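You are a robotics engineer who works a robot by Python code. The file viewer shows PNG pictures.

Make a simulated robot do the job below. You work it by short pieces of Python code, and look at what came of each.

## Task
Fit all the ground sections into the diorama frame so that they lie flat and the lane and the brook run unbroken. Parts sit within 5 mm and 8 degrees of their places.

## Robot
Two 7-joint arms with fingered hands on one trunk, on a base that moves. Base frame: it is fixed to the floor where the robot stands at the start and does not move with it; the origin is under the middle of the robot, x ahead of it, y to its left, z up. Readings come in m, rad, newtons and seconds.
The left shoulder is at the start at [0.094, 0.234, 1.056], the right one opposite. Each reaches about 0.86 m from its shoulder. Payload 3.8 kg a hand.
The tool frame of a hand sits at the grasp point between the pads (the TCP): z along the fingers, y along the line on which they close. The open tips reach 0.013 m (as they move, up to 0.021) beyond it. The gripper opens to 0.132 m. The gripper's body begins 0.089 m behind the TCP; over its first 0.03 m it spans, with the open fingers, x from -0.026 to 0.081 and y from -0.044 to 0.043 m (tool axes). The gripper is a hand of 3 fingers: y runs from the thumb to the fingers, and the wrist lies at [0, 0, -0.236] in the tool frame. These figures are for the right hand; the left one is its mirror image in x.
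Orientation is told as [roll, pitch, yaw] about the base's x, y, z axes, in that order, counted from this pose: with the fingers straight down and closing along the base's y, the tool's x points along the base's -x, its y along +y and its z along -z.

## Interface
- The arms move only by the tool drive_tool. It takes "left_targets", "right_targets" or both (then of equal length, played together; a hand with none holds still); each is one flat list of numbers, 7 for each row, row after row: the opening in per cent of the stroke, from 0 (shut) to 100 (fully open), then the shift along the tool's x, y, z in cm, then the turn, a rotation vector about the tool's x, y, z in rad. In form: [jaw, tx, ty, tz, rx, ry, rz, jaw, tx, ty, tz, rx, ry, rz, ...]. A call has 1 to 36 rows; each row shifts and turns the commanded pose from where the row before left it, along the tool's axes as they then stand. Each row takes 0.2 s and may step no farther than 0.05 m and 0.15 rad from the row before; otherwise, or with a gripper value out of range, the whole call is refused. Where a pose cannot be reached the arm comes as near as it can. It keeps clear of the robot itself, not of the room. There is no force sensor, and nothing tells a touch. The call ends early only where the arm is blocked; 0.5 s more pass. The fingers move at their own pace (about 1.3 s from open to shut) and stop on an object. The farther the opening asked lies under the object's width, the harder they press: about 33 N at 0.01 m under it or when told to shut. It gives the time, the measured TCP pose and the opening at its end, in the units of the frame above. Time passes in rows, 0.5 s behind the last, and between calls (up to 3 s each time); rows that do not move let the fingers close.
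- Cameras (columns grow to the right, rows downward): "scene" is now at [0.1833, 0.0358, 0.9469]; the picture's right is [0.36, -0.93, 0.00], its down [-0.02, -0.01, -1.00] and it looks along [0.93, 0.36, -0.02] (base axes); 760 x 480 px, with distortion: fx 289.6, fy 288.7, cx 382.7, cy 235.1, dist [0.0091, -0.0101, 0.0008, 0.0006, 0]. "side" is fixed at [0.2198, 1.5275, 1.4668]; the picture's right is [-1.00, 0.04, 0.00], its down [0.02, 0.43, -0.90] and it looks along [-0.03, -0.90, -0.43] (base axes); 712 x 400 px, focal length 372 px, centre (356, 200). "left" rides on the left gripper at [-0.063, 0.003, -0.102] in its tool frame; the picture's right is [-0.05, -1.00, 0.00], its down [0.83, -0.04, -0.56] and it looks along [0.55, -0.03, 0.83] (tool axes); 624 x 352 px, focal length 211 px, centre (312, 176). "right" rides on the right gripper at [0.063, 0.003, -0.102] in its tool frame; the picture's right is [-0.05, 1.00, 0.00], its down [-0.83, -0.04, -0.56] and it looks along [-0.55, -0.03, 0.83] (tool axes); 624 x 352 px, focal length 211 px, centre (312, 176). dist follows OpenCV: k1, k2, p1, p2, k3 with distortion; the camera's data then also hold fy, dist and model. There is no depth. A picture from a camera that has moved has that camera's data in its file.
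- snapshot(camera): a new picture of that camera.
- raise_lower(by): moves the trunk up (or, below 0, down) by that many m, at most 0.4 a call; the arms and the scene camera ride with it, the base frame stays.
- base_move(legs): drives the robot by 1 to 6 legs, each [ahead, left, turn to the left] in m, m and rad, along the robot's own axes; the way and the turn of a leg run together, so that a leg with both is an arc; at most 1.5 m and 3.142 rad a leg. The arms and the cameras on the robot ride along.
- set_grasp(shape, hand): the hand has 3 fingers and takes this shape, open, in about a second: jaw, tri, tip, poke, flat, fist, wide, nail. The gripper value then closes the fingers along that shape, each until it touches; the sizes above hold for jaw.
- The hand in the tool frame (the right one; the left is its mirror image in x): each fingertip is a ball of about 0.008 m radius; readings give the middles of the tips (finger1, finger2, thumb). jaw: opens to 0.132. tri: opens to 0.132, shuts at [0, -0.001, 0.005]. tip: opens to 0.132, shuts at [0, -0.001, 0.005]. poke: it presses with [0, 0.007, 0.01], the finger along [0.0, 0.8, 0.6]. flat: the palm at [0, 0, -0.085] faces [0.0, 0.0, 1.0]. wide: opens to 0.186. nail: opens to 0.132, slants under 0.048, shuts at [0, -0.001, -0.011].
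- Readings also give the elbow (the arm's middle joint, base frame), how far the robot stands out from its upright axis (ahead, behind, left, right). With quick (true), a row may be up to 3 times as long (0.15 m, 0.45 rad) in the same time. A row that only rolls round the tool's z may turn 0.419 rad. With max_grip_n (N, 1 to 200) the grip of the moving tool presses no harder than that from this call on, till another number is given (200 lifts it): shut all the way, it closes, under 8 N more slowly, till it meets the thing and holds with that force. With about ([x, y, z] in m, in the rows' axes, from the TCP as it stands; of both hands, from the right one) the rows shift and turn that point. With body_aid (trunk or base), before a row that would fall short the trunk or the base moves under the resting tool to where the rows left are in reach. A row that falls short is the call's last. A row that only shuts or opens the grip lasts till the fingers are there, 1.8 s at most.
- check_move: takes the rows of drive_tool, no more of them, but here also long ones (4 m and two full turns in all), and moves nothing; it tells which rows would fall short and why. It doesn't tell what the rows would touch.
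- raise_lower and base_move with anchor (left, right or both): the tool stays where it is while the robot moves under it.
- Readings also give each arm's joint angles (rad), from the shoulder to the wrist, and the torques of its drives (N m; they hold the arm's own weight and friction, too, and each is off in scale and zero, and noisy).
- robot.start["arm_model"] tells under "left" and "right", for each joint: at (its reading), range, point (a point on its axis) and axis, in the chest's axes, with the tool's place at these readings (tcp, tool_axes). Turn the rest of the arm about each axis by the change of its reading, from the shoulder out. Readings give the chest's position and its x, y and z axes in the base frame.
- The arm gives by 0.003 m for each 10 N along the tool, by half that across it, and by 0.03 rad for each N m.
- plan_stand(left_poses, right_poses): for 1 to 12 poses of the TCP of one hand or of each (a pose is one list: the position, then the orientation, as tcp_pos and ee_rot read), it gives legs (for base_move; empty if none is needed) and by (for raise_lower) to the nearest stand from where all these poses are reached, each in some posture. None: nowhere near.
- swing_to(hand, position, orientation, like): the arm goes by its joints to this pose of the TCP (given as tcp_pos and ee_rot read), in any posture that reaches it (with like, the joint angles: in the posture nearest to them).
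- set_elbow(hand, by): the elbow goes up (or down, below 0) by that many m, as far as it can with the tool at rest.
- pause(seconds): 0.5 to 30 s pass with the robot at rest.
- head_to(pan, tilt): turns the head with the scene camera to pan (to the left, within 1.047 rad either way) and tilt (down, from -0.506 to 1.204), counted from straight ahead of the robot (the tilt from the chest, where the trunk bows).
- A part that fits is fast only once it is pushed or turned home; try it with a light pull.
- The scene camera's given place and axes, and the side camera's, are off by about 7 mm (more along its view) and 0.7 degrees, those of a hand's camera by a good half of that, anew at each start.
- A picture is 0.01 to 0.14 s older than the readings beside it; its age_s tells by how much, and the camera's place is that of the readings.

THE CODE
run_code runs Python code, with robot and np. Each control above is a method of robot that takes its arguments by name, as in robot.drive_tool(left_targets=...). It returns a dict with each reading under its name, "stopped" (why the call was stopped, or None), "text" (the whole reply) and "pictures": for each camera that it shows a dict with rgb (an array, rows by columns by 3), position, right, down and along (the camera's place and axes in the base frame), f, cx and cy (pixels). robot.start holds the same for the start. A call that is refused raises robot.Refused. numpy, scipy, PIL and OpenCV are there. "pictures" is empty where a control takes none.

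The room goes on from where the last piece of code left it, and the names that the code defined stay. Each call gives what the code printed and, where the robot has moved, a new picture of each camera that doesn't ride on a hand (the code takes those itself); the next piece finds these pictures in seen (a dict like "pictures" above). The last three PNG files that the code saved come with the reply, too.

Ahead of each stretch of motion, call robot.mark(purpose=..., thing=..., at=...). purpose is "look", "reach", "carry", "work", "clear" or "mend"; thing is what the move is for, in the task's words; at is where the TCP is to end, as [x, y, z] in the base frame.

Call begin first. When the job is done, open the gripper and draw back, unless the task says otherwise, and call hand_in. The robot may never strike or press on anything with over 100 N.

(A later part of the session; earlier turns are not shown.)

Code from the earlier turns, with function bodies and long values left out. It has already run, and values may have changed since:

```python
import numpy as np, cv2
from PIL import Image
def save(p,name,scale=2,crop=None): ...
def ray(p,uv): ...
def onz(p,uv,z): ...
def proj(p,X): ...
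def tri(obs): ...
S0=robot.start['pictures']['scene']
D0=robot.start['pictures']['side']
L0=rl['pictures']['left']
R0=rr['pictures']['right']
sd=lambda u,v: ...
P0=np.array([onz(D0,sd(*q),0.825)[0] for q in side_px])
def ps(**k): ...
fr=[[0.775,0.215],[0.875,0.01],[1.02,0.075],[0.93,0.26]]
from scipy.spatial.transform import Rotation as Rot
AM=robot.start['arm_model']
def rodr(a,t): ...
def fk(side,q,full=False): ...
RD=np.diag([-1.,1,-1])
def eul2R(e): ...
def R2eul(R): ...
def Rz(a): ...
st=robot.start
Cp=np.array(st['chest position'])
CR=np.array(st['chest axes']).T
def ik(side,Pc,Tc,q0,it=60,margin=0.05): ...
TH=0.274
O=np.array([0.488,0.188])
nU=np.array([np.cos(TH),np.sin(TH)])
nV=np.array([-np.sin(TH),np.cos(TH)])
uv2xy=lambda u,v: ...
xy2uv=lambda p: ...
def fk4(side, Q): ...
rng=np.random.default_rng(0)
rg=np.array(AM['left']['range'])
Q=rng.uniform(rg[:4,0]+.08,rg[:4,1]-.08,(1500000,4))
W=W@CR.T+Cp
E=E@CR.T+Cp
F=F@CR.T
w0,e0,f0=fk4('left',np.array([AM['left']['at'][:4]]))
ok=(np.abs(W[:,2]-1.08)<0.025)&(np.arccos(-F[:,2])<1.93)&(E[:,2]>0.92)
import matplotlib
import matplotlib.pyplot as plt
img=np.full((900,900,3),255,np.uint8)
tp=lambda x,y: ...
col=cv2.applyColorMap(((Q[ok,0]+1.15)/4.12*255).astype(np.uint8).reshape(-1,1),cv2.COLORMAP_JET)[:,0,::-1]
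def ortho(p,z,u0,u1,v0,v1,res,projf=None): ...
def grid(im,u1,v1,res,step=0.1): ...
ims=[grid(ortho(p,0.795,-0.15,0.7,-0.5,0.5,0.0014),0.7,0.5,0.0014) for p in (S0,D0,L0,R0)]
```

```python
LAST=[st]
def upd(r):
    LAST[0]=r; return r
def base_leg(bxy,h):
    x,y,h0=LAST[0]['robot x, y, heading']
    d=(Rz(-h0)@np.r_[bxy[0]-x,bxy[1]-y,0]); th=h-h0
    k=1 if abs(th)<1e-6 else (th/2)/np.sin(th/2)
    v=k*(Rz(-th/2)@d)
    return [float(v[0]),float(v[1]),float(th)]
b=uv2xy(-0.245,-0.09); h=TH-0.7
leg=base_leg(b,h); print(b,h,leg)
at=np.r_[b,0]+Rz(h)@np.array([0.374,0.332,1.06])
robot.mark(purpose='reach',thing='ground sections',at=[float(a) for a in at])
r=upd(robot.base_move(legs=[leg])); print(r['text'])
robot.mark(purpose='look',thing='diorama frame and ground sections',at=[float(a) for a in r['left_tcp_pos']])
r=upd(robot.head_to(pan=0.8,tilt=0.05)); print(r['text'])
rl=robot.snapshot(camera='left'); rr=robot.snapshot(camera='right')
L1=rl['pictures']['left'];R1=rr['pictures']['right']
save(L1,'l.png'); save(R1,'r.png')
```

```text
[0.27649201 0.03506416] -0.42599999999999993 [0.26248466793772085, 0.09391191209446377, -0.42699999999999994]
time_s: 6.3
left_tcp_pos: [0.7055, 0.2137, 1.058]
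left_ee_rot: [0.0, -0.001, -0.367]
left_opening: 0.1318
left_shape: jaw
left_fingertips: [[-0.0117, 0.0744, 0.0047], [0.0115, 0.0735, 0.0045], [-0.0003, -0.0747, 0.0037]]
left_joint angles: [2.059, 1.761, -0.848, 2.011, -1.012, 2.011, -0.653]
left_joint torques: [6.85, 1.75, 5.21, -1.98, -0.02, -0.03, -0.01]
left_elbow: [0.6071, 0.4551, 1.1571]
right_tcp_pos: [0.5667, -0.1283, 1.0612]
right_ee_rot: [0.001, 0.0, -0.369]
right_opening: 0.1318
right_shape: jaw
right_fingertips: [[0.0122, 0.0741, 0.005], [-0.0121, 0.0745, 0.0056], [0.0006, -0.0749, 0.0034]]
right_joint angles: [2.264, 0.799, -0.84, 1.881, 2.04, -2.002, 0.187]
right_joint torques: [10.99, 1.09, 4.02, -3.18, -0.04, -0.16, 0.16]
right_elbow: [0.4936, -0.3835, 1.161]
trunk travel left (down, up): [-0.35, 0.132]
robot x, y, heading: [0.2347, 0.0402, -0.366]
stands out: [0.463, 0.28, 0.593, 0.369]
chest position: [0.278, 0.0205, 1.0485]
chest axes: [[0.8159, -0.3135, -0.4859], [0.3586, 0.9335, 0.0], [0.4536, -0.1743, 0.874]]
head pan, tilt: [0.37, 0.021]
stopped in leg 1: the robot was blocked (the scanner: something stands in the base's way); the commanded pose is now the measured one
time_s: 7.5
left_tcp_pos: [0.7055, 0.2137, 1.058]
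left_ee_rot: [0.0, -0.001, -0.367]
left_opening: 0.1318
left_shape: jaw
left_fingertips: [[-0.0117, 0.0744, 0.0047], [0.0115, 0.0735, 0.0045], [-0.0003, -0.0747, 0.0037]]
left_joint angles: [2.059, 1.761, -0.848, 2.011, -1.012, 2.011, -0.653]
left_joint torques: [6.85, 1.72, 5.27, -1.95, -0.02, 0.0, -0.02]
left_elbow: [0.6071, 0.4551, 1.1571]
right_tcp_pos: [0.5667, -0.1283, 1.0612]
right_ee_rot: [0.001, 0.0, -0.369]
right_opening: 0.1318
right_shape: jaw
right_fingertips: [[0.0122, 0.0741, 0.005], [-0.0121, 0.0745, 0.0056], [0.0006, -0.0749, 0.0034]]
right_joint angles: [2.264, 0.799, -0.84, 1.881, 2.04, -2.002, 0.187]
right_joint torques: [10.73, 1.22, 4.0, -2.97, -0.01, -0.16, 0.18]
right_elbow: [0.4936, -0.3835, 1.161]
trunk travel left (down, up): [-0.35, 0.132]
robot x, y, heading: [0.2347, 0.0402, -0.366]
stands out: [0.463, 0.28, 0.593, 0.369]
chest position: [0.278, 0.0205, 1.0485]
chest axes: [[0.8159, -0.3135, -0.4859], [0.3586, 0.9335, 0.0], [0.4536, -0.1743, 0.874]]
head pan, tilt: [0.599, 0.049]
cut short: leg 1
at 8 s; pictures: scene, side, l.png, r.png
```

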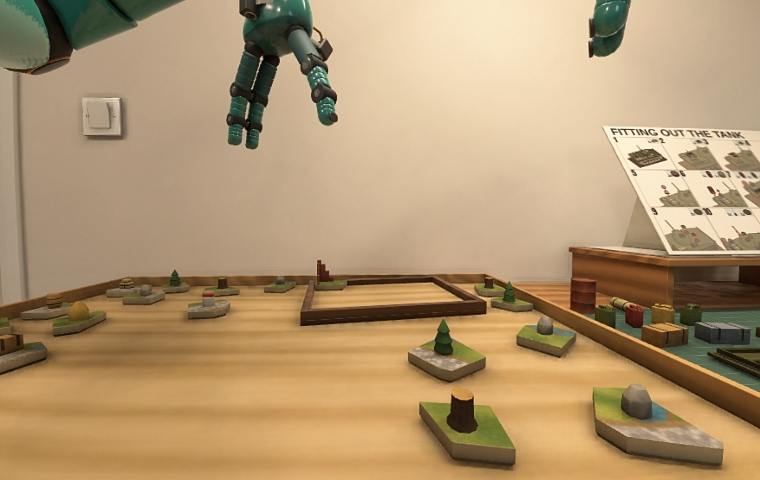

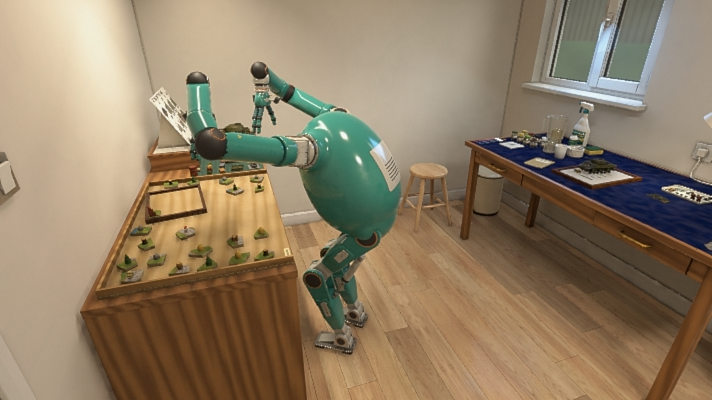

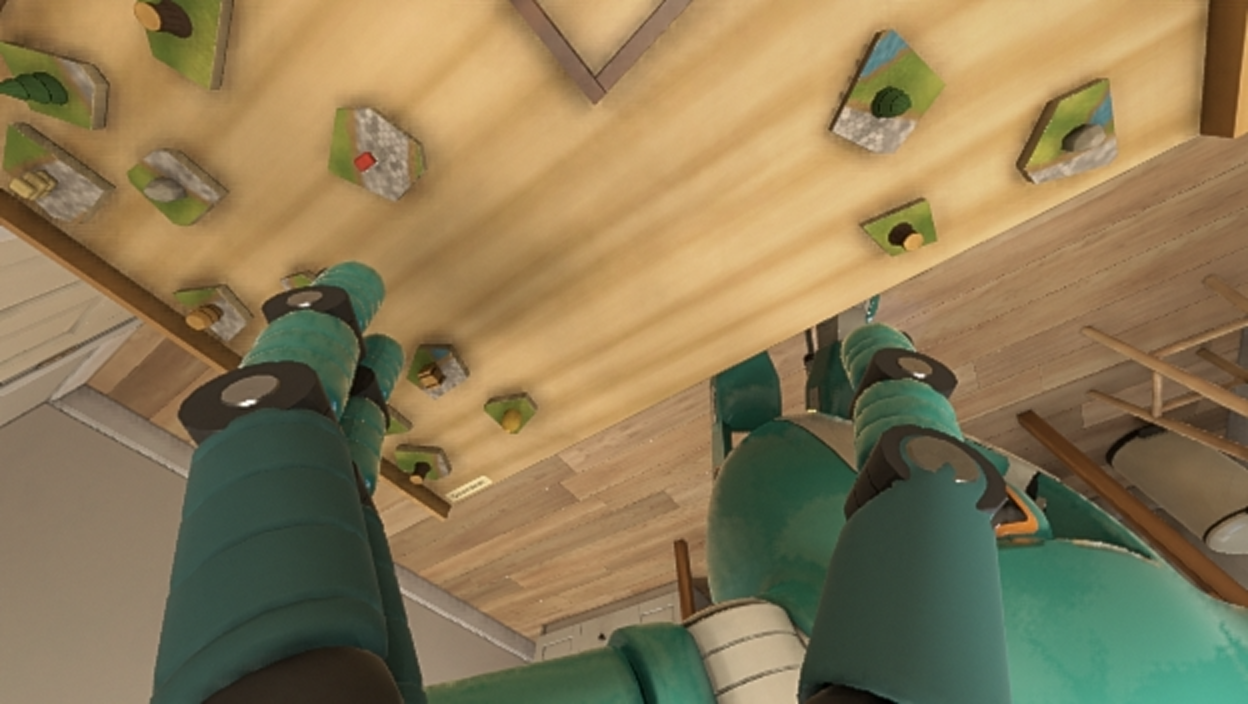

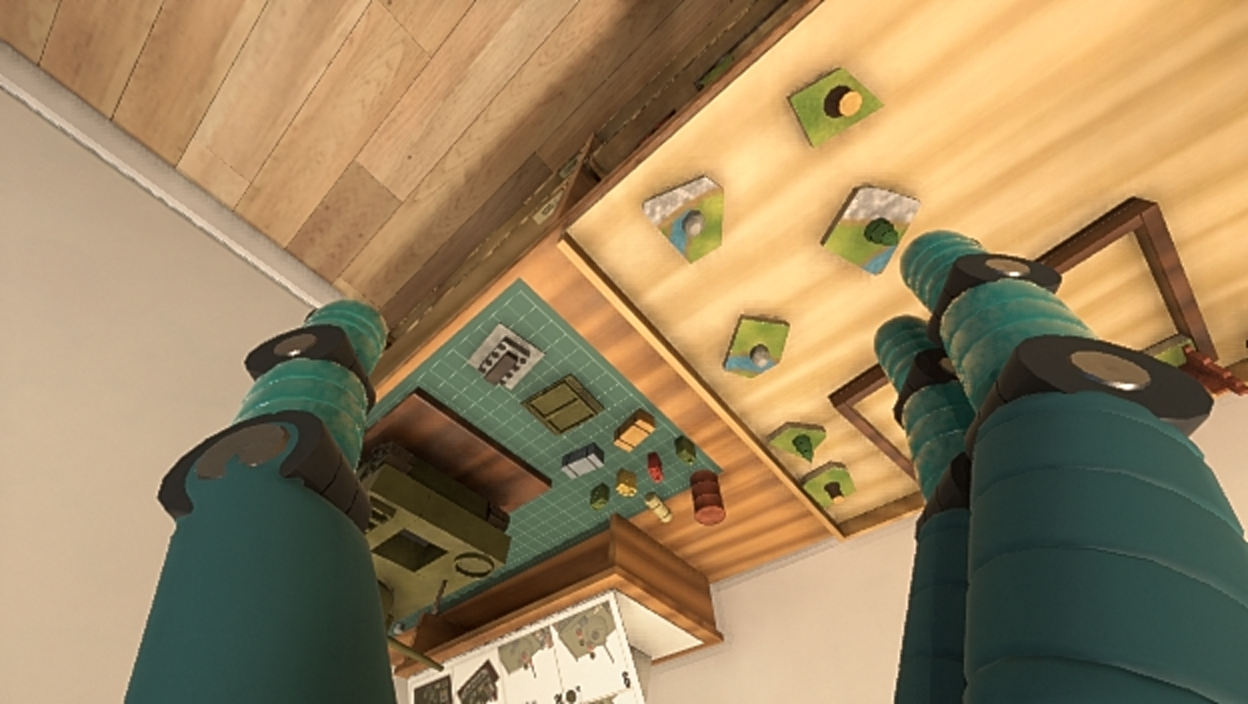

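```python
print(L1['position'],L1['right'],L1['down'],L1['along'])
def pose_of(r,side='left'): return np.array(r[side+'_tcp_pos']),eul2R(r[side+'_ee_rot'])
for p,r in((L0,st),(L1,LAST[0])):
    P,R=pose_of(r); print(R.T@(p['position']-P),(R.T@np.stack([p['right'],p['down'],p['along']],1)).T)
P,R=pose_of(st); CAM_t=np.array([-0.063,0.003,-0.102]); CAM_R=R.T@np.stack([L0['right'],L0['down'],L0['along']],1)
u_,_,vt=np.linalg.svd(CAM_R); CAM_R=u_@vt
def cam_from_tool(P,R):
    Rc=R@CAM_R; return dict(position=P+R@CAM_t,right=Rc[:,0],down=Rc[:,1],along=Rc[:,2],f=210.9,cx=312.,cy=176.)
FM=np.zeros((352,624),np.uint8)
cv2.fillPoly(FM,[np.array([(150,704),(185,480),(178,405),(245,365),(262,300),(320,265),(375,262),(388,300),(405,345),(385,450),(400,560),(430,704)])//2,np.array([(800,704),(815,590),(845,520),(858,470),(842,340),(875,322),(910,335),(958,380),(955,430),(1008,470),(1000,560),(1010,704)])//2],1)
def toolR(yaw,tilt): return Rz(yaw)@rodr(np.array([0,1.,0]),-tilt)@RD
def view_pose(cu,cv_,z,yaw,tilt):
    R=toolR(yaw,tilt); P=np.r_[uv2xy(cu,cv_),z]-R@CAM_t; return P,R
Puv=xy2uv(P0); Puv[:13,1]-=0.015
ang=np.linspace(0,2*np.pi,8,endpoint=False)
FRC=np.array([[0.265,-0.036],[0.306,-0.305],[0.509,-0.276],[0.467,-0.008]])
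items=[np.c_[O+np.outer(c[0]+0.035*np.cos(ang),nU)+np.outer(c[1]+0.035*np.sin(ang),nV),np.full(8,0.812)] for c in Puv]+[np.c_[O+np.outer(c[0]+0.015*np.cos(ang),nU)+np.outer(c[1]+0.015*np.sin(ang),nV),np.full(8,0.812)] for c in np.r_[FRC,[[0.43,-0.06]]]]
IT=np.array(items)
def resol(c):
    px=proj(c,IT.reshape(-1,3)); okk=(px[:,0]>2)&(px[:,0]<621)&(px[:,1]>2)&(px[:,1]<349)
    pi=np.clip(px,0,[623,351]).astype(int); okk&=FM[pi[:,1],pi[:,0]]==0
    ctr=IT.mean(1); a=proj(c,ctr);J=np.stack([proj(c,ctr+[1e-3,0,0])-a,proj(c,ctr+[0,1e-3,0])-a],-1)
    s=1/np.linalg.svd(J,compute_uv=False)[:,1]
    return np.where(okk.reshape(len(IT),8).all(1),s,4.)
base=np.minimum(resol(L1),4); print(base.round(1)); base[[15,16,17,18]]=1.6
def score(x):
    rs=np.array([resol(cam_from_tool(*view_pose(*x[i]))) for i in range(3)]+[base])
    return np.mean(1/np.sum(1/rs**4*(rs<4)+1e-3,0)),rs
x=np.array([[0.33,-0.22,1.05,-0.1,0.55],[0.36,0.22,1.03,0.4,0.55],[0.18,0.27,1.03,0.6,0.5]])
lo=np.array([[0.1,-0.3,1.0,-0.5,0.2],[0.1,0,1.0,-0.2,0.2],[0.1,0,1.0,0,0.2]]);hi=np.array([[0.42,0,1.12,0.4,0.6],[0.42,0.35,1.12,1.0,0.6],[0.4,0.35,1.12,1.4,0.6]])
s,_=score(x)
for k in range(2500):
    y=x.copy(); i=rng.integers(3); y[i]+=rng.normal(size=5)*[.02,.02,.01,.15,.08]*rng.choice([.3,1,2]); y=np.clip(y,lo,hi)
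    s2,_=score(y)
    if s2<s: x,s=y,s2
print(x.round(3),s); print(score(x)[1].round(1)); XV=x
for v in x: P,R=view_pose(*v); print(P.round(3),R2eul(R).round(2))
```

```text
[0.7649 0.1923 1.1604] [-0.3095 -0.9509 -0.0022] [-0.7915  0.2564  0.5548] [-0.527   0.1734 -0.832 ]
[-0.0611  0.0042 -0.1009] [[-0.0524 -0.9986  0.0013]
 [ 0.8301 -0.0442 -0.556 ]
 [ 0.5553 -0.028   0.8312]]
[-0.06322548  0.00133879 -0.10233683] [[-0.05230692 -0.99863147  0.00225231]
 [ 0.83023785 -0.04467771 -0.55563052]
 [ 0.55495657 -0.02724352  0.83144546]]
[4.  4.  1.8 2.2 2.1 1.7 4.  4.  4.  2.7 4.  3.  3.7 4.  4.  4.  1.6 1.9
 2.  1.4 4.  4.  4.  4. ]
[[ 0.259 -0.3    1.044 -0.5    0.59 ]
 [ 0.378  0.273  1.011  0.147  0.532]
 [ 0.142  0.201  1.     1.181  0.583]] 1.3772364817245961
[[4.  4.  4.  4.  4.  4.  4.  4.  4.  4.  4.  4.  4.  1.1 1.1 1.1 1.1 4.
  4.  4.  1.1 1.1 4.  1.1]
 [1.  1.  0.9 0.9 0.9 4.  1.  1.  1.  4.  4.  4.  4.  4.  4.  4.  4.  4.
  4.  4.  4.  4.  1.  4. ]
 [4.  4.  4.  4.  4.  0.9 4.  0.9 4.  0.9 0.9 0.9 0.9 4.  4.  4.  4.  4.
  4.  1.  4.  4.  4.  4. ]
 [4.  4.  1.8 2.2 2.1 1.7 4.  4.  4.  2.7 4.  3.  3.7 4.  4.  1.6 1.6 1.6
  1.6 1.4 4.  4.  4.  4. ]]
[ 0.821 -0.036  0.924] [ 0.   -0.59 -0.5 ]
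[0.776 0.55  0.891] [ 0.   -0.53  0.15]
[0.575 0.422 0.88 ] [ 0.   -0.58  1.18]
at 8 s; pictures: none, as the robot has not moved
```

```python
def chest(r): return np.array(r['chest position']),np.array(r['chest axes']).T
def shoulder(r):
    c,R=chest(r); return c+R@np.array([0.038,0.2341,0.0286])
SH=shoulder(LAST[0]); print(SH,xy2uv(SH))
def score2(x):
    s,rs=score(x); pen=0
    for v in x:
        P,R=view_pose(*v); w=P-0.236*R[:,2]; d=np.linalg.norm(w-SH)
        pen+=100*max(0,0.32-d)+100*max(0,d-0.58)+100*max(0,0.89-P[2])
    return s+pen
x=XV.copy(); x[2]=[0.25,0.3,1.03,0.5,0.3]; lo[2]=[0.05,0,1.0,-0.6,0.]; hi[2]=[0.4,0.42,1.12,1.4,0.6]
s=score2(x)
for k in range(5000):
    y=x.copy(); i=rng.integers(3); y[i]+=rng.normal(size=5)*[.02,.02,.01,.15,.08]*rng.choice([.3,1,3]); y=np.clip(y,lo,hi)
    s2=score2(y)
    if s2<s: x,s=y,s2
print(x.round(3),s); print(score(x)[1].round(1)); XV=x
for v in x: P,R=view_pose(*v); print(P.round(3),R2eul(R).round(2),np.linalg.norm(P-0.236*R[:,2]-SH))
```

```text
[0.40592542 0.22213437 1.0550322 ] [-0.06977666  0.05506913]
[[ 0.258 -0.3    1.043 -0.5    0.593]
 [ 0.37   0.193  1.01   0.276  0.537]
 [ 0.25   0.314  1.01   0.458  0.404]] 1.5162971956705178
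[[4.  4.  4.  4.  4.  4.  4.  4.  4.  4.  4.  4.  4.  1.1 1.1 1.1 1.1 4.
  4.  4.  1.1 1.1 4.  1.1]
 [0.9 0.9 0.9 0.9 0.9 1.  4.  1.  4.  4.  4.  4.  4.  4.  4.  4.  4.  4.
  4.  1.1 4.  4.  1.  1. ]
 [4.  4.  4.  4.  4.  1.  0.9 0.9 0.9 1.1 1.1 1.3 1.2 4.  4.  4.  4.  4.
  4.  4.  4.  4.  4.  4. ]
 [4.  4.  1.8 2.2 2.1 1.7 4.  4.  4.  2.7 4.  3.  3.7 4.  4.  1.6 1.6 1.6
  1.6 1.4 4.  4.  4.  4. ]]
[ 0.82  -0.036  0.923] [ 0.   -0.59 -0.5 ] 0.3621928099773748
[0.791 0.47  0.89 ] [ 0.   -0.54  0.28] 0.3463761992435542
[0.629 0.547 0.892] [-0.   -0.4   0.46] 0.32134388341061026
at 8 s; pictures: none, as the robot has not moved
```

```python
CMD={}; JAW={'left':100.,'right':100.}
for sde in('left','right'):
    r=LAST[0]; CMD[sde]=np.r_[r[sde+'_tcp_pos'],r[sde+'_ee_rot']]
def dense(pts,blend):
    # pts: rows of [x,y,z,roll,pitch,yaw,jaw]; corners rounded by quadratic Beziers
    pts=[np.array(p,float) for p in pts]; out=[pts[0]]; cur=pts[0]
    def line(a,b): 
        for t in np.linspace(0,1,80)[1:]: out.append(a+(b-a)*t)
    for i in range(1,len(pts)-1):
        a,b,c=pts[i-1],pts[i],pts[i+1]; bl=blend[i-1] if hasattr(blend,'__len__') else blend
        la=max(np.linalg.norm((b-a)[:3]),1e-6); lc=max(np.linalg.norm((c-b)[:3]),1e-6)
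        p0=b+(a-b)*min(bl/la,0.5 if i>1 else 0.8); p2=b+(c-b)*min(bl/lc,0.5 if i<len(pts)-2 else 0.8)
        line(cur,p0)
        for t in np.linspace(0,1,60)[1:]: out.append((1-t)**2*p0+2*t*(1-t)*b+t*t*p2)
        cur=p2
    line(cur,pts[-1]); return np.array(out)
def sample(D,vmax=0.042,wmax=0.14,acc=0.35,v0=0.3,v1=0.25,n=None,vz=None):
    Rs=Rot.from_euler('xyz',D[:,3:6]); dp=np.linalg.norm(np.diff(D[:,:3],axis=0),axis=1); dr=(Rs[:-1].inv()*Rs[1:]).magnitude()
    vm=np.full(len(dp),vmax) if vz is None else np.minimum(vmax,vz((D[1:]+D[:-1])/2))
    ds=np.maximum(np.maximum(dp/vm,dr/wmax),np.abs(np.diff(D[:,6]))/25)+1e-9; s=np.r_[0,np.cumsum(ds)]
    sg=np.linspace(0,s[-1],400); v=np.minimum(1,np.minimum(np.sqrt(v0**2+2*acc*sg),np.sqrt(v1**2+2*acc*(s[-1]-sg))))
    t=np.r_[0,np.cumsum(np.diff(sg)/((v[1:]+v[:-1])/2))]
    N=n or max(1,int(np.ceil(t[-1])))
    sk=np.interp(np.linspace(0,t[-1],N+1)[1:],t,sg)
    return np.stack([np.interp(sk,s,D[:,j]) for j in range(7)],1)
def rows_of(start,S):
    P=start[:3];R=eul2R(start[3:6]); rows=[]
    for s in S:
        R2=eul2R(s[3:6]); rows+= [float(np.clip(s[6],0,100))]+[float(a) for a in R.T@(s[:3]-P)*100]+[float(a) for a in Rot.from_matrix(R.T@R2).as_rotvec()]
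        P,R=s[:3],R2
    return rows
def plan(wps,side='left',blend=0.03,**k):
    return sample(dense([np.r_[CMD[side],JAW[side]]]+list(wps),blend),**k)
def brief(r,side='left'):
    P,R=pose_of(r,side)
    print('t',r['time_s'],'stopped',r['stopped'],'tcp',r[side+'_tcp_pos'],r[side+'_ee_rot'],'err mm',((P-CMD[side][:3])*1000).round(1),'rot',Rot.from_matrix(R@eul2R(CMD[side][3:]).T).as_rotvec().round(3),'open',r[side+'_opening'],'q',r[side+'_joint angles'])
def run(S,SR=None,**k):
    kw=dict(left_targets=rows_of(CMD['left'],S))
    if SR is not None: kw['right_targets']=rows_of(CMD['right'],SR)
    r=upd(robot.drive_tool(**kw,**k))
    CMD['left']=S[-1,:6].copy(); JAW['left']=S[-1,6]
    if SR is not None: CMD['right']=SR[-1,:6].copy(); JAW['right']=SR[-1,6]
    brief(r)
    if r['stopped'] or 'short' in r['text'] or 'measured one' in r['text']: print(r['text'])
    return r
def chk(S,side='left'):
    r=robot.check_move(**{side+'_targets':rows_of(CMD[side],S)}); print(r['text']); return r
VIEWS=[]
def snap(tag,cam='left'):
    r=robot.snapshot(camera=cam); p=dict(r['pictures'][cam]); p['tag']=tag; p['read']=LAST[0]; p['cmd']=CMD['left'].copy(); p['jaw']=JAW['left']
    if cam=='left': VIEWS.append(p)
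    return p
VP=[]
for v in XV:
    P,R=view_pose(*v); VP.append(np.r_[P,R2eul(R),100])
S=plan([VP[0]]); print(len(S))
bx,by,bh=LAST[0]['robot x, y, heading']
park=np.r_[np.r_[bx,by,0]+Rz(bh)@np.array([0.33,-0.36,1.03]),0,0,bh,100]
SR=plan([park],side='right',n=len(S))
chk(S);chk(SR,'right')
chk(plan([VP[0],VP[1],VP[2]],blend=0.001,n=36))
```

```text
9
every row is in reach
left fingertips at the last pose, as now bent (base frame): [[0.866, 0.022, 0.926], [0.849, 0.032, 0.913], [0.786, -0.103, 0.92]]
every row is in reach
right fingertips at the last pose, as now bent (base frame): [[0.429, -0.342, 1.024], [0.452, -0.35, 1.024], [0.388, -0.485, 1.025]]
left hand would fall short: row 30, 31, 32, 33, 34, 35, 36 (row 30: joint 2 at its end (1 is at the shoulder); short by 0.011 m and 0.017 rad; another posture of the arm reaches the last pose; with body_aid the robot looks for a place from which the rows are in reach)
left fingertips at the last pose, as now bent (base frame): [[0.606, 0.619, 0.892], [0.587, 0.609, 0.883], [0.662, 0.48, 0.889]]
at 8 s; pictures: scene, side
```

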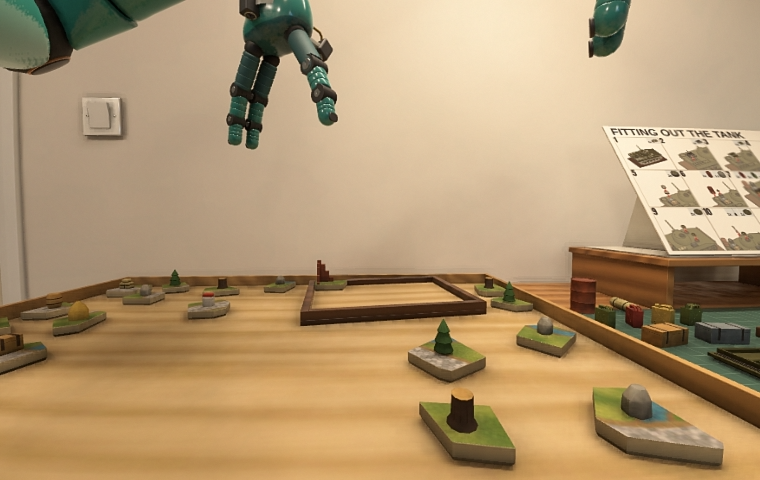

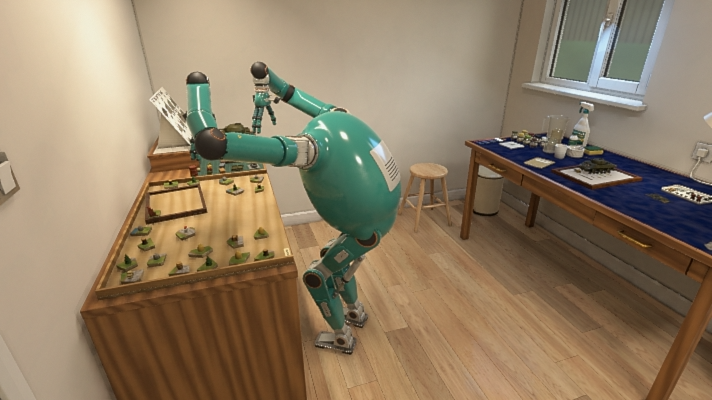

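```python
S1=robot.snapshot(camera='scene')['pictures']['scene']
for p,t,r_ in((L0,'L0',st),(L1,'L1',LAST[0])):
    p['tag']=t;p['read']=r_;p['cmd']=None;p['jaw']=100;VIEWS.append(p)
def mark(purpose,thing,at): robot.mark(purpose=purpose,thing=thing,at=[round(float(a),4) for a in at[:3]])
mark('look','diorama frame and ground sections',VP[0])
r=run(S,SR); brief(r,'right')
V1=snap('V1'); save(V1,'v1.png',2.5)
```

```text
t 9.9 stopped None tcp [0.8182, -0.0365, 0.9226] [-0.002, -0.591, -0.496] err mm [-2.  -0.6 -0.4] rot [-0.001  0.002  0.003] open 0.1318 q [1.901, 1.206, -1.075, 2.087, -1.96, 1.464, -0.367]
t 9.9 stopped None tcp [0.4145, -0.4163, 1.0275] [0.002, 0.0, -0.369] err mm [ 0.5 -2.2 -2.5] rot [ 0.002 -0.001 -0.003] open 0.1318 q [2.098, 2.009, -0.97, 2.175, 2.173, -1.901, -0.768]
at 10 s; pictures: scene, side, v1.png
```

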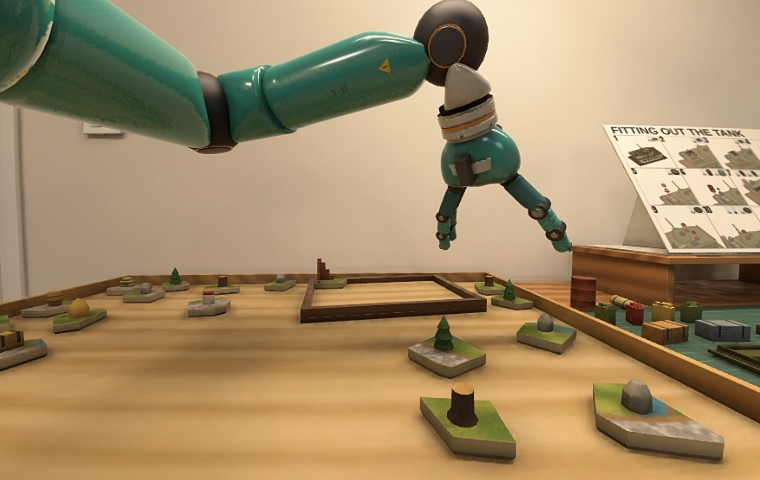

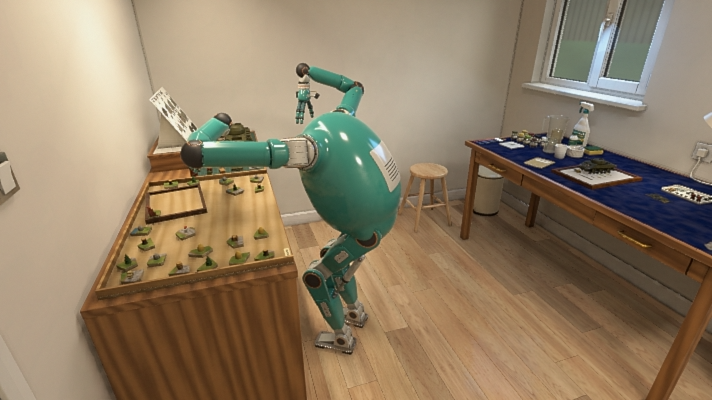

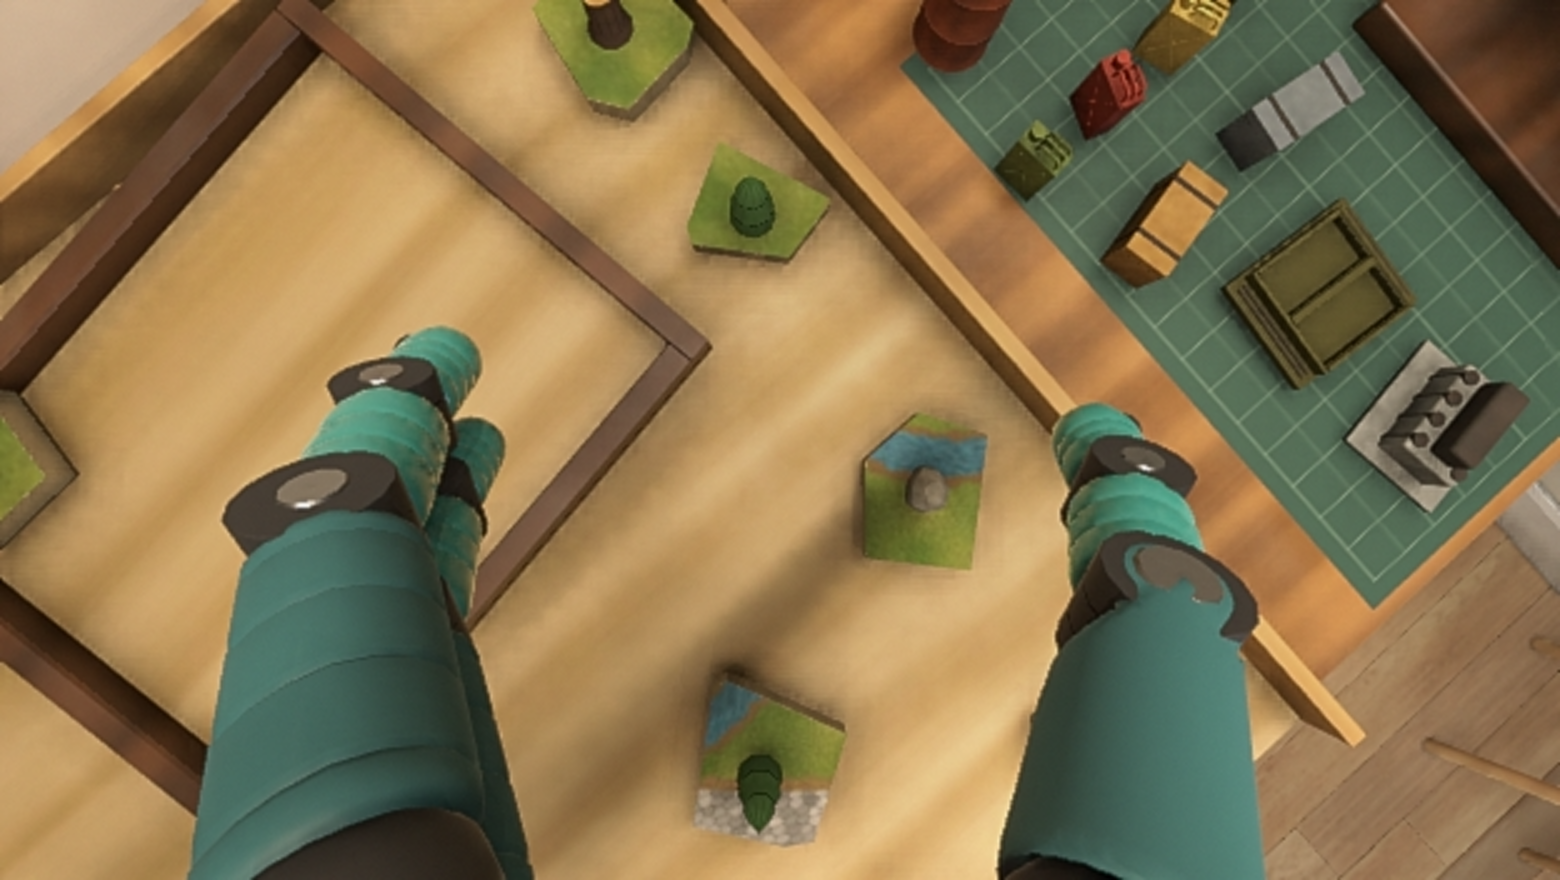

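```python
P,R=view_pose(0.345,-0.10,1.05,0.03,0.57); print(resol(cam_from_tool(P,R)).round(1)); VM=np.r_[P,R2eul(R),100]
mark('look','diorama frame',VM)
r=run(plan([VM])); V1b=snap('V1b'); save(V1b,'v1b.png',2.5)
mark('look','ground sections',VP[1])
r=run(plan([VP[1]])); V2=snap('V2'); save(V2,'v2.png',2.5)
```

```text
[1.1 1.1 4.  4.  4.  4.  4.  4.  4.  4.  4.  4.  4.  1.2 1.2 4.  4.  4.
 4.  1.1 1.2 4.  1.1 1.1]
t 11.6 stopped None tcp [0.8486, 0.1822, 0.9306] [-0.004, -0.57, 0.034] err mm [-0.7  0.1  0.5] rot [-0.003 -0.     0.002] open 0.1318 q [1.754, 1.737, -1.038, 2.224, -1.864, 1.442, -0.187]
t 13.8 stopped None tcp [0.7888, 0.47, 0.8915] [-0.005, -0.54, 0.273] err mm [-2.1 -0.1  1.4] rot [-0.003 -0.004 -0.006] open 0.1318 q [1.581, 2.498, -1.464, 2.164, -1.66, 0.771, -0.67]
at 14 s; pictures: scene, side, v1b.png, v2.png
```

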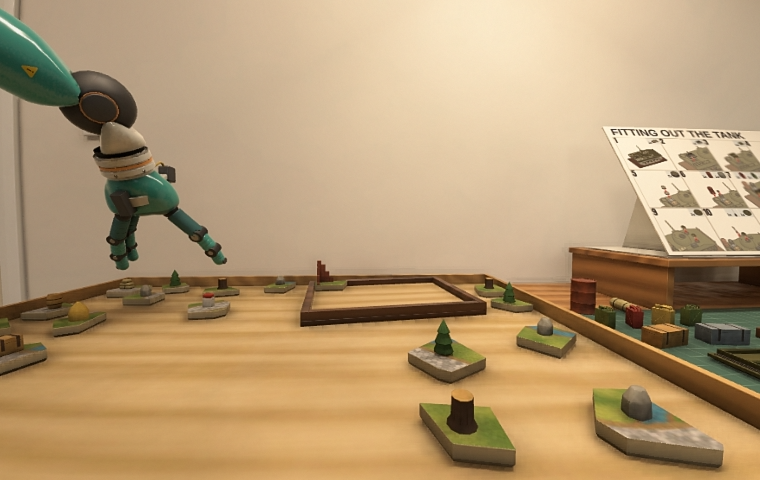

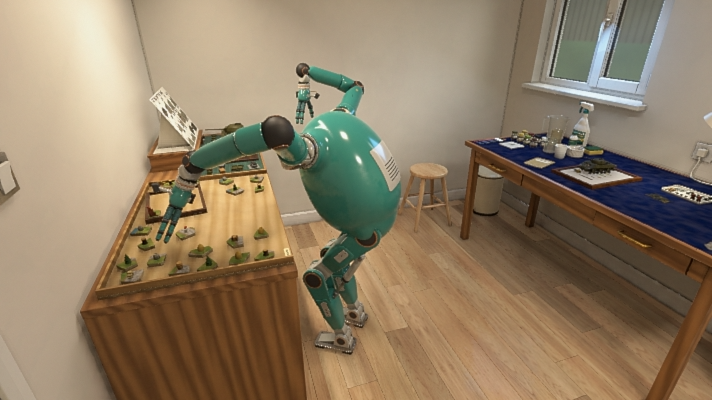

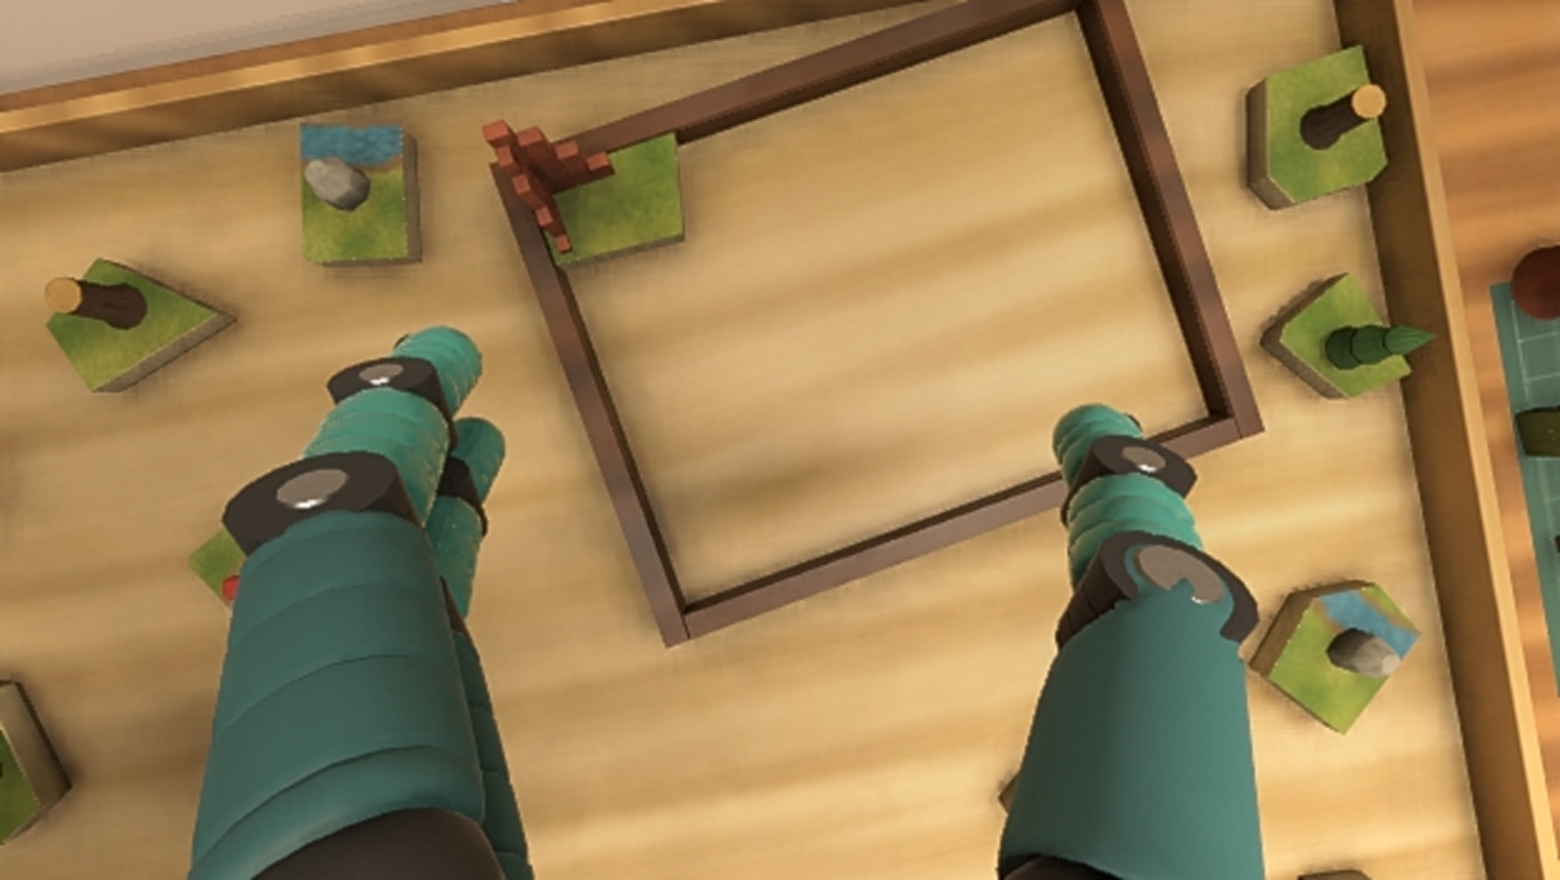

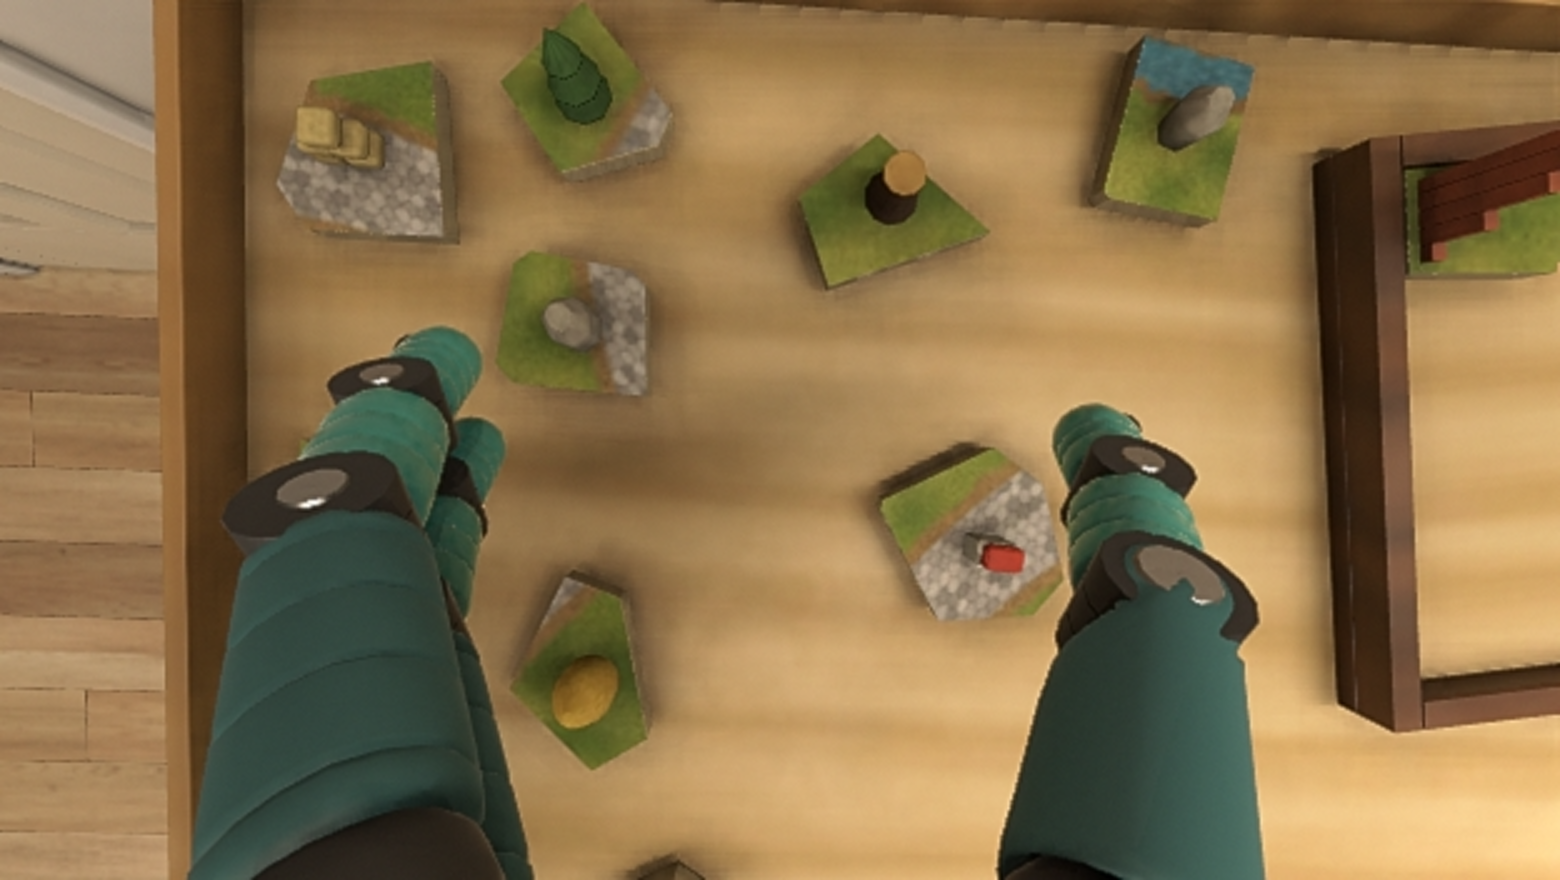

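```python
Sh0=np.array([0.094,0.234,1.056])
cr=np.cross(W-Sh0,E-Sh0)[:,2]
img=np.full((900,900,3),255,np.uint8)
okb=(np.abs(W[:,2]-1.08)<0.025)&(np.arccos(-F[:,2])<1.97)&(E[:,2]>0.92)&(Q[:,2]<0.3)&(Q[:,0]>0.3)
col=cv2.applyColorMap(((Q[okb,1]+0.4)/2.97*255).astype(np.uint8).reshape(-1,1),cv2.COLORMAP_JET)[:,0,::-1]
for w,c in zip(W[okb],col): cv2.circle(img,tp(w[0],w[1]),2,tuple(int(a) for a in c),-1)
for g in np.arange(-0.5,0.91,0.1):
    cv2.line(img,tp(g,-1),tp(g,1),(150,150,150),1); cv2.line(img,tp(-1,g),tp(1,g),(150,150,150),1)
    cv2.putText(img,'%.1f'%g,(5,tp(g,0)[1]),0,0.5,(0,0,0),1); cv2.putText(img,'%.1f'%g,(tp(0,g)[0],890),0,0.5,(0,0,0),1)
bx,by,bh=LAST[0]['robot x, y, heading']
for i,t in enumerate(np.r_[np.array([uv2xy(*q) for q in Puv]),np.array(fr)]):
    q=Rz(-bh)@np.r_[t-[bx,by],0]; cv2.circle(img,tp(q[0],q[1]),8,(0,0,0),-1); cv2.putText(img,str(i),(tp(q[0],q[1])[0]+8,tp(q[0],q[1])[1]),0,0.7,(0,0,0),2)
Image.fromarray(img).save('ws.png')
```

```text
at 14 s; pictures: ws.png
```

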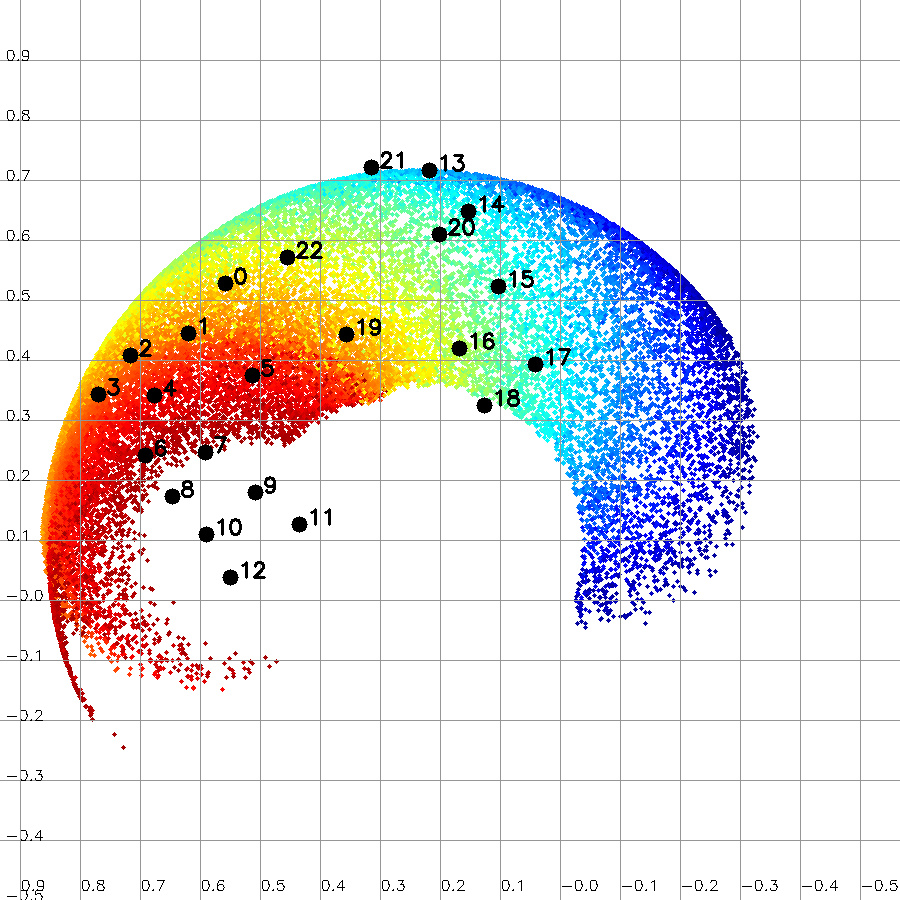

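```python
def ikw(side,s,q0,r=None,margin=0.05):
    c,Rc=chest(r or LAST[0]); return ik(side,Rc.T@(s[:3]-c),Rc.T@eul2R(s[3:6]),q0,margin=margin)
from scipy.spatial import cKDTree
okc=(E[:,2]>0.95)&(Q[:,2]<0.3)&(Q[:,0]>0.3)&(W[:,2]>0.98)&(W[:,2]<1.3)&(F[:,2]<0.3)
tree=cKDTree(W[okc])
bx,by,bh=LAST[0]['robot x, y, heading']
def wr_ok(w):
    q=Rz(-bh)@(w-[bx,by,0]); return tree.query(q,k=6)[0][-1]
need=[6,8,9,10,11,12]
def sc3(v):
    P,R=view_pose(*v); rs=resol(cam_from_tool(P,R))[need]
    return np.mean(rs**2)+300*max(0,wr_ok(P-0.236*R[:,2])-0.016)+100*max(0,0.885-P[2])+0.12*abs(v[3]-0.28)
res=[]
for yaw0 in(-2.5,-1.5,-0.7,0,0.7,1.4,2.1,2.8,3.4):
    best=None
    for k in range(1500):
        if best is None or k<500: v=np.array([rng.uniform(0.1,0.45),rng.uniform(0.1,0.45),rng.uniform(1.0,1.15),yaw0+rng.uniform(-.35,.35),rng.uniform(-0.2,0.8)])
        else:
            v=best[1]+rng.normal(size=5)*[.02,.02,.01,.1,.08]*rng.choice([.3,1]); v[3]=np.clip(v[3],yaw0-.35,yaw0+.35); v[4]=np.clip(v[4],-.3,.8)
        s=sc3(v)
        if best is None or s<best[0]: best=(s,v)
    res.append(best); P,R=view_pose(*best[1]); print(round(best[0],2),best[1].round(3),resol(cam_from_tool(P,R))[need].round(1),P.round(3))
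```

```text
1.27 [ 0.191  0.276  1.009 -2.85   0.571] [1.  1.  0.9 0.9 0.9 0.9] [0.594 0.508 0.89 ]
1.5 [ 0.285  0.394  1.05  -1.15   0.549] [1.1 1.1 1.1 1.2 1.2 1.2] [0.653 0.644 0.931]
1.17 [ 0.136  0.379  1.006 -0.473  0.727] [1.1 1.  1.1 1.  1.1 0.9] [0.534 0.577 0.888]
4.1 [ 0.301  0.153  1.125  0.074 -0.005] [1.4 1.7 1.8 2.1 2.3 2.6] [0.673 0.409 1.023]
3.29 [0.379 0.346 0.996 0.564 0.157] [0.9 1.3 1.9 1.7 2.4 2.2] [0.721 0.596 0.885]
3.49 [0.223 0.257 1.005 1.707 0.471] [0.9 0.9 0.9 0.9 4.  0.9] [0.638 0.486 0.886]
1.17 [0.135 0.218 1.005 2.331 0.635] [1.  1.  0.9 1.  0.9 1. ] [0.554 0.444 0.885]
1.34 [0.199 0.291 1.022 3.15  0.573] [1. 1. 1. 1. 1. 1.] [0.598 0.525 0.902]
1.23 [0.197 0.294 1.007 3.338 0.583] [0.9 0.9 0.9 0.9 0.9 0.9] [0.594 0.526 0.887]
at 14 s; pictures: none, as the robot has not moved
```

```python
P,R=view_pose(*res[1][1]); V3p=np.r_[P,R2eul(R),100]; print(V3p)
mid=np.r_[0.775,0.61,0.92,0,-0.5,-0.4,100]
S=plan([mid,V3p],blend=0.12); print(len(S)); c=chk(S)
if 'every row is in reach' in c['text']:
    mark('look','ground sections',V3p)
    r=run(S); V3=snap('V3'); save(V3,'v3.png',2.5)
```

```text
[ 6.52731215e-01  6.43692902e-01  9.30551459e-01  1.11022302e-16
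 -5.48645737e-01 -1.15000000e+00  1.00000000e+02]
12
left hand would fall short: row 3, 4, 5, 6, 7, 8, 9, 10, 11, 12 (row 3: joint 2 at its end (1 is at the shoulder); short by 0.015 m and 0.07 rad; another posture of the arm reaches the last pose; with body_aid the robot looks for a place from which the rows are in reach)
left fingertips at the last pose, as now bent (base frame): [[0.724, 0.661, 0.934], [0.716, 0.68, 0.921], [0.584, 0.61, 0.928]]
at 14 s; pictures: scene, side
```

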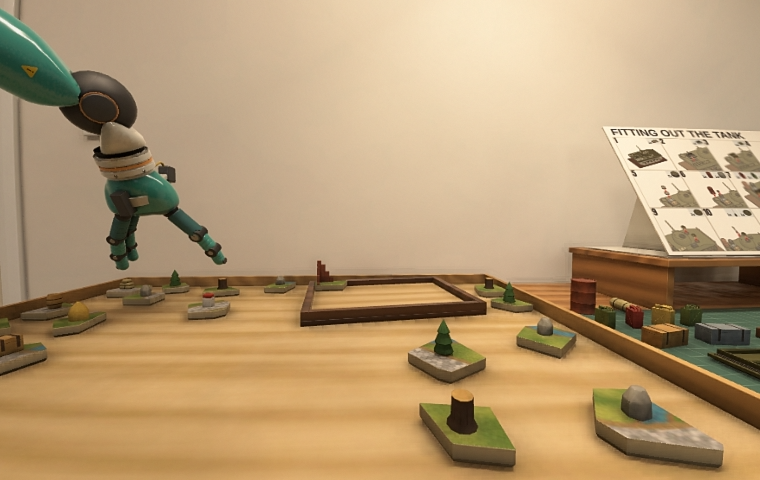

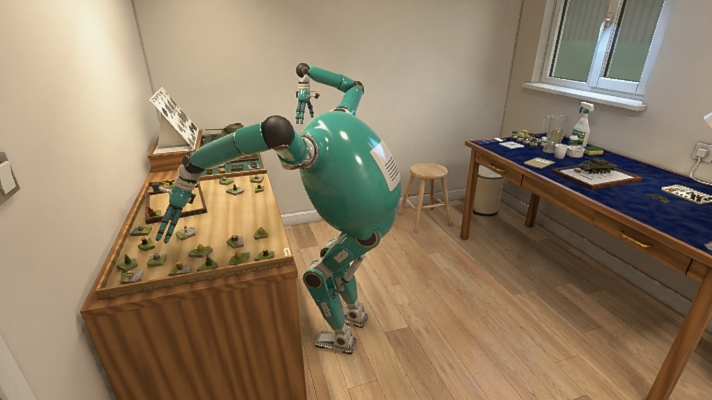

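```python
def from_wrist(wx,wy,z,yaw,tilt):
    R=toolR(yaw,tilt); w=np.r_[bx,by,0]+Rz(bh)@np.array([wx,wy,0]); P=w+0.236*R[:,2]; P[2]=z
    return np.r_[P,0,-tilt,yaw,100]
def camres(s): return resol(cam_from_tool(s[:3],eul2R(s[3:6])))[need].round(1)
for m_,e_ in (((0.31,0.72,0.92,-0.3,0.5),(0.09,0.80,0.93,-1.15,0.55)),((0.31,0.76,0.92,-0.3,0.5),(0.10,0.82,0.93,-1.2,0.6)),((0.31,0.76,0.92,-0.3,0.5),(0.14,0.82,0.93,-1.4,0.6)),((0.33,0.72,0.92,-0.3,0.5),(0.18,0.80,0.93,-1.5,0.6))):
    a,b_=from_wrist(*m_),from_wrist(*e_); print(b_.round(3),camres(b_)); S=plan([a,b_],blend=0.1); print(len(S)); chk(S)
```

```text
[  0.655   0.642   0.93    0.     -0.55   -1.15  100.   ] [1.1 1.1 1.1 4.  1.2 1.2]
12
left hand would fall short: row 11, 12 (row 11: joint 2, 6, 7 at its end (1 is at the shoulder); short by 0.019 m and 0.07 rad; another posture of the arm reaches the last pose; with body_aid the robot looks for a place from which the rows are in reach)
left fingertips at the last pose, as now bent (base frame): [[0.727, 0.66, 0.933], [0.718, 0.679, 0.921], [0.586, 0.609, 0.928]]
[  0.67    0.646   0.93    0.     -0.6    -1.2   100.   ] [1.1 1.1 1.2 4.  1.2 1.2]
13
left hand would fall short: row 11, 12, 13 (row 11: joint 1, 6, 7 at its end (1 is at the shoulder); short by 0.02 m and 0.07 rad; another posture of the arm reaches the last pose; with body_aid the robot looks for a place from which the rows are in reach)
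left fingertips at the last pose, as now bent (base frame): [[0.742, 0.66, 0.934], [0.735, 0.679, 0.92], [0.599, 0.616, 0.928]]
[  0.682   0.624   0.93    0.     -0.6    -1.4   100.   ] [1.1 1.1 1.2 4.  4.  1.2]
14
left hand would fall short: row 11, 12, 13, 14 (row 11: joint 1, 7 at its end (1 is at the shoulder); short by 0.017 m and 0.087 rad; another posture of the arm reaches the last pose; with body_aid the robot looks for a place from which the rows are in reach)
left fingertips at the last pose, as now bent (base frame): [[0.755, 0.624, 0.934], [0.752, 0.643, 0.92], [0.607, 0.609, 0.928]]
[  0.699   0.59    0.93    0.     -0.6    -1.5   100.   ] [1.1 1.1 1.2 4.  4.  1.2]
15
left hand would fall short: row 12, 13, 14, 15 (row 12: joint 1, 7 at its end (1 is at the shoulder); short by 0.01 m and 0.052 rad; another posture of the arm reaches the last pose; with body_aid the robot looks for a place from which the rows are in reach)
left fingertips at the last pose, as now bent (base frame): [[0.772, 0.582, 0.934], [0.77, 0.602, 0.92], [0.622, 0.582, 0.928]]
at 14 s; pictures: scene, side
```

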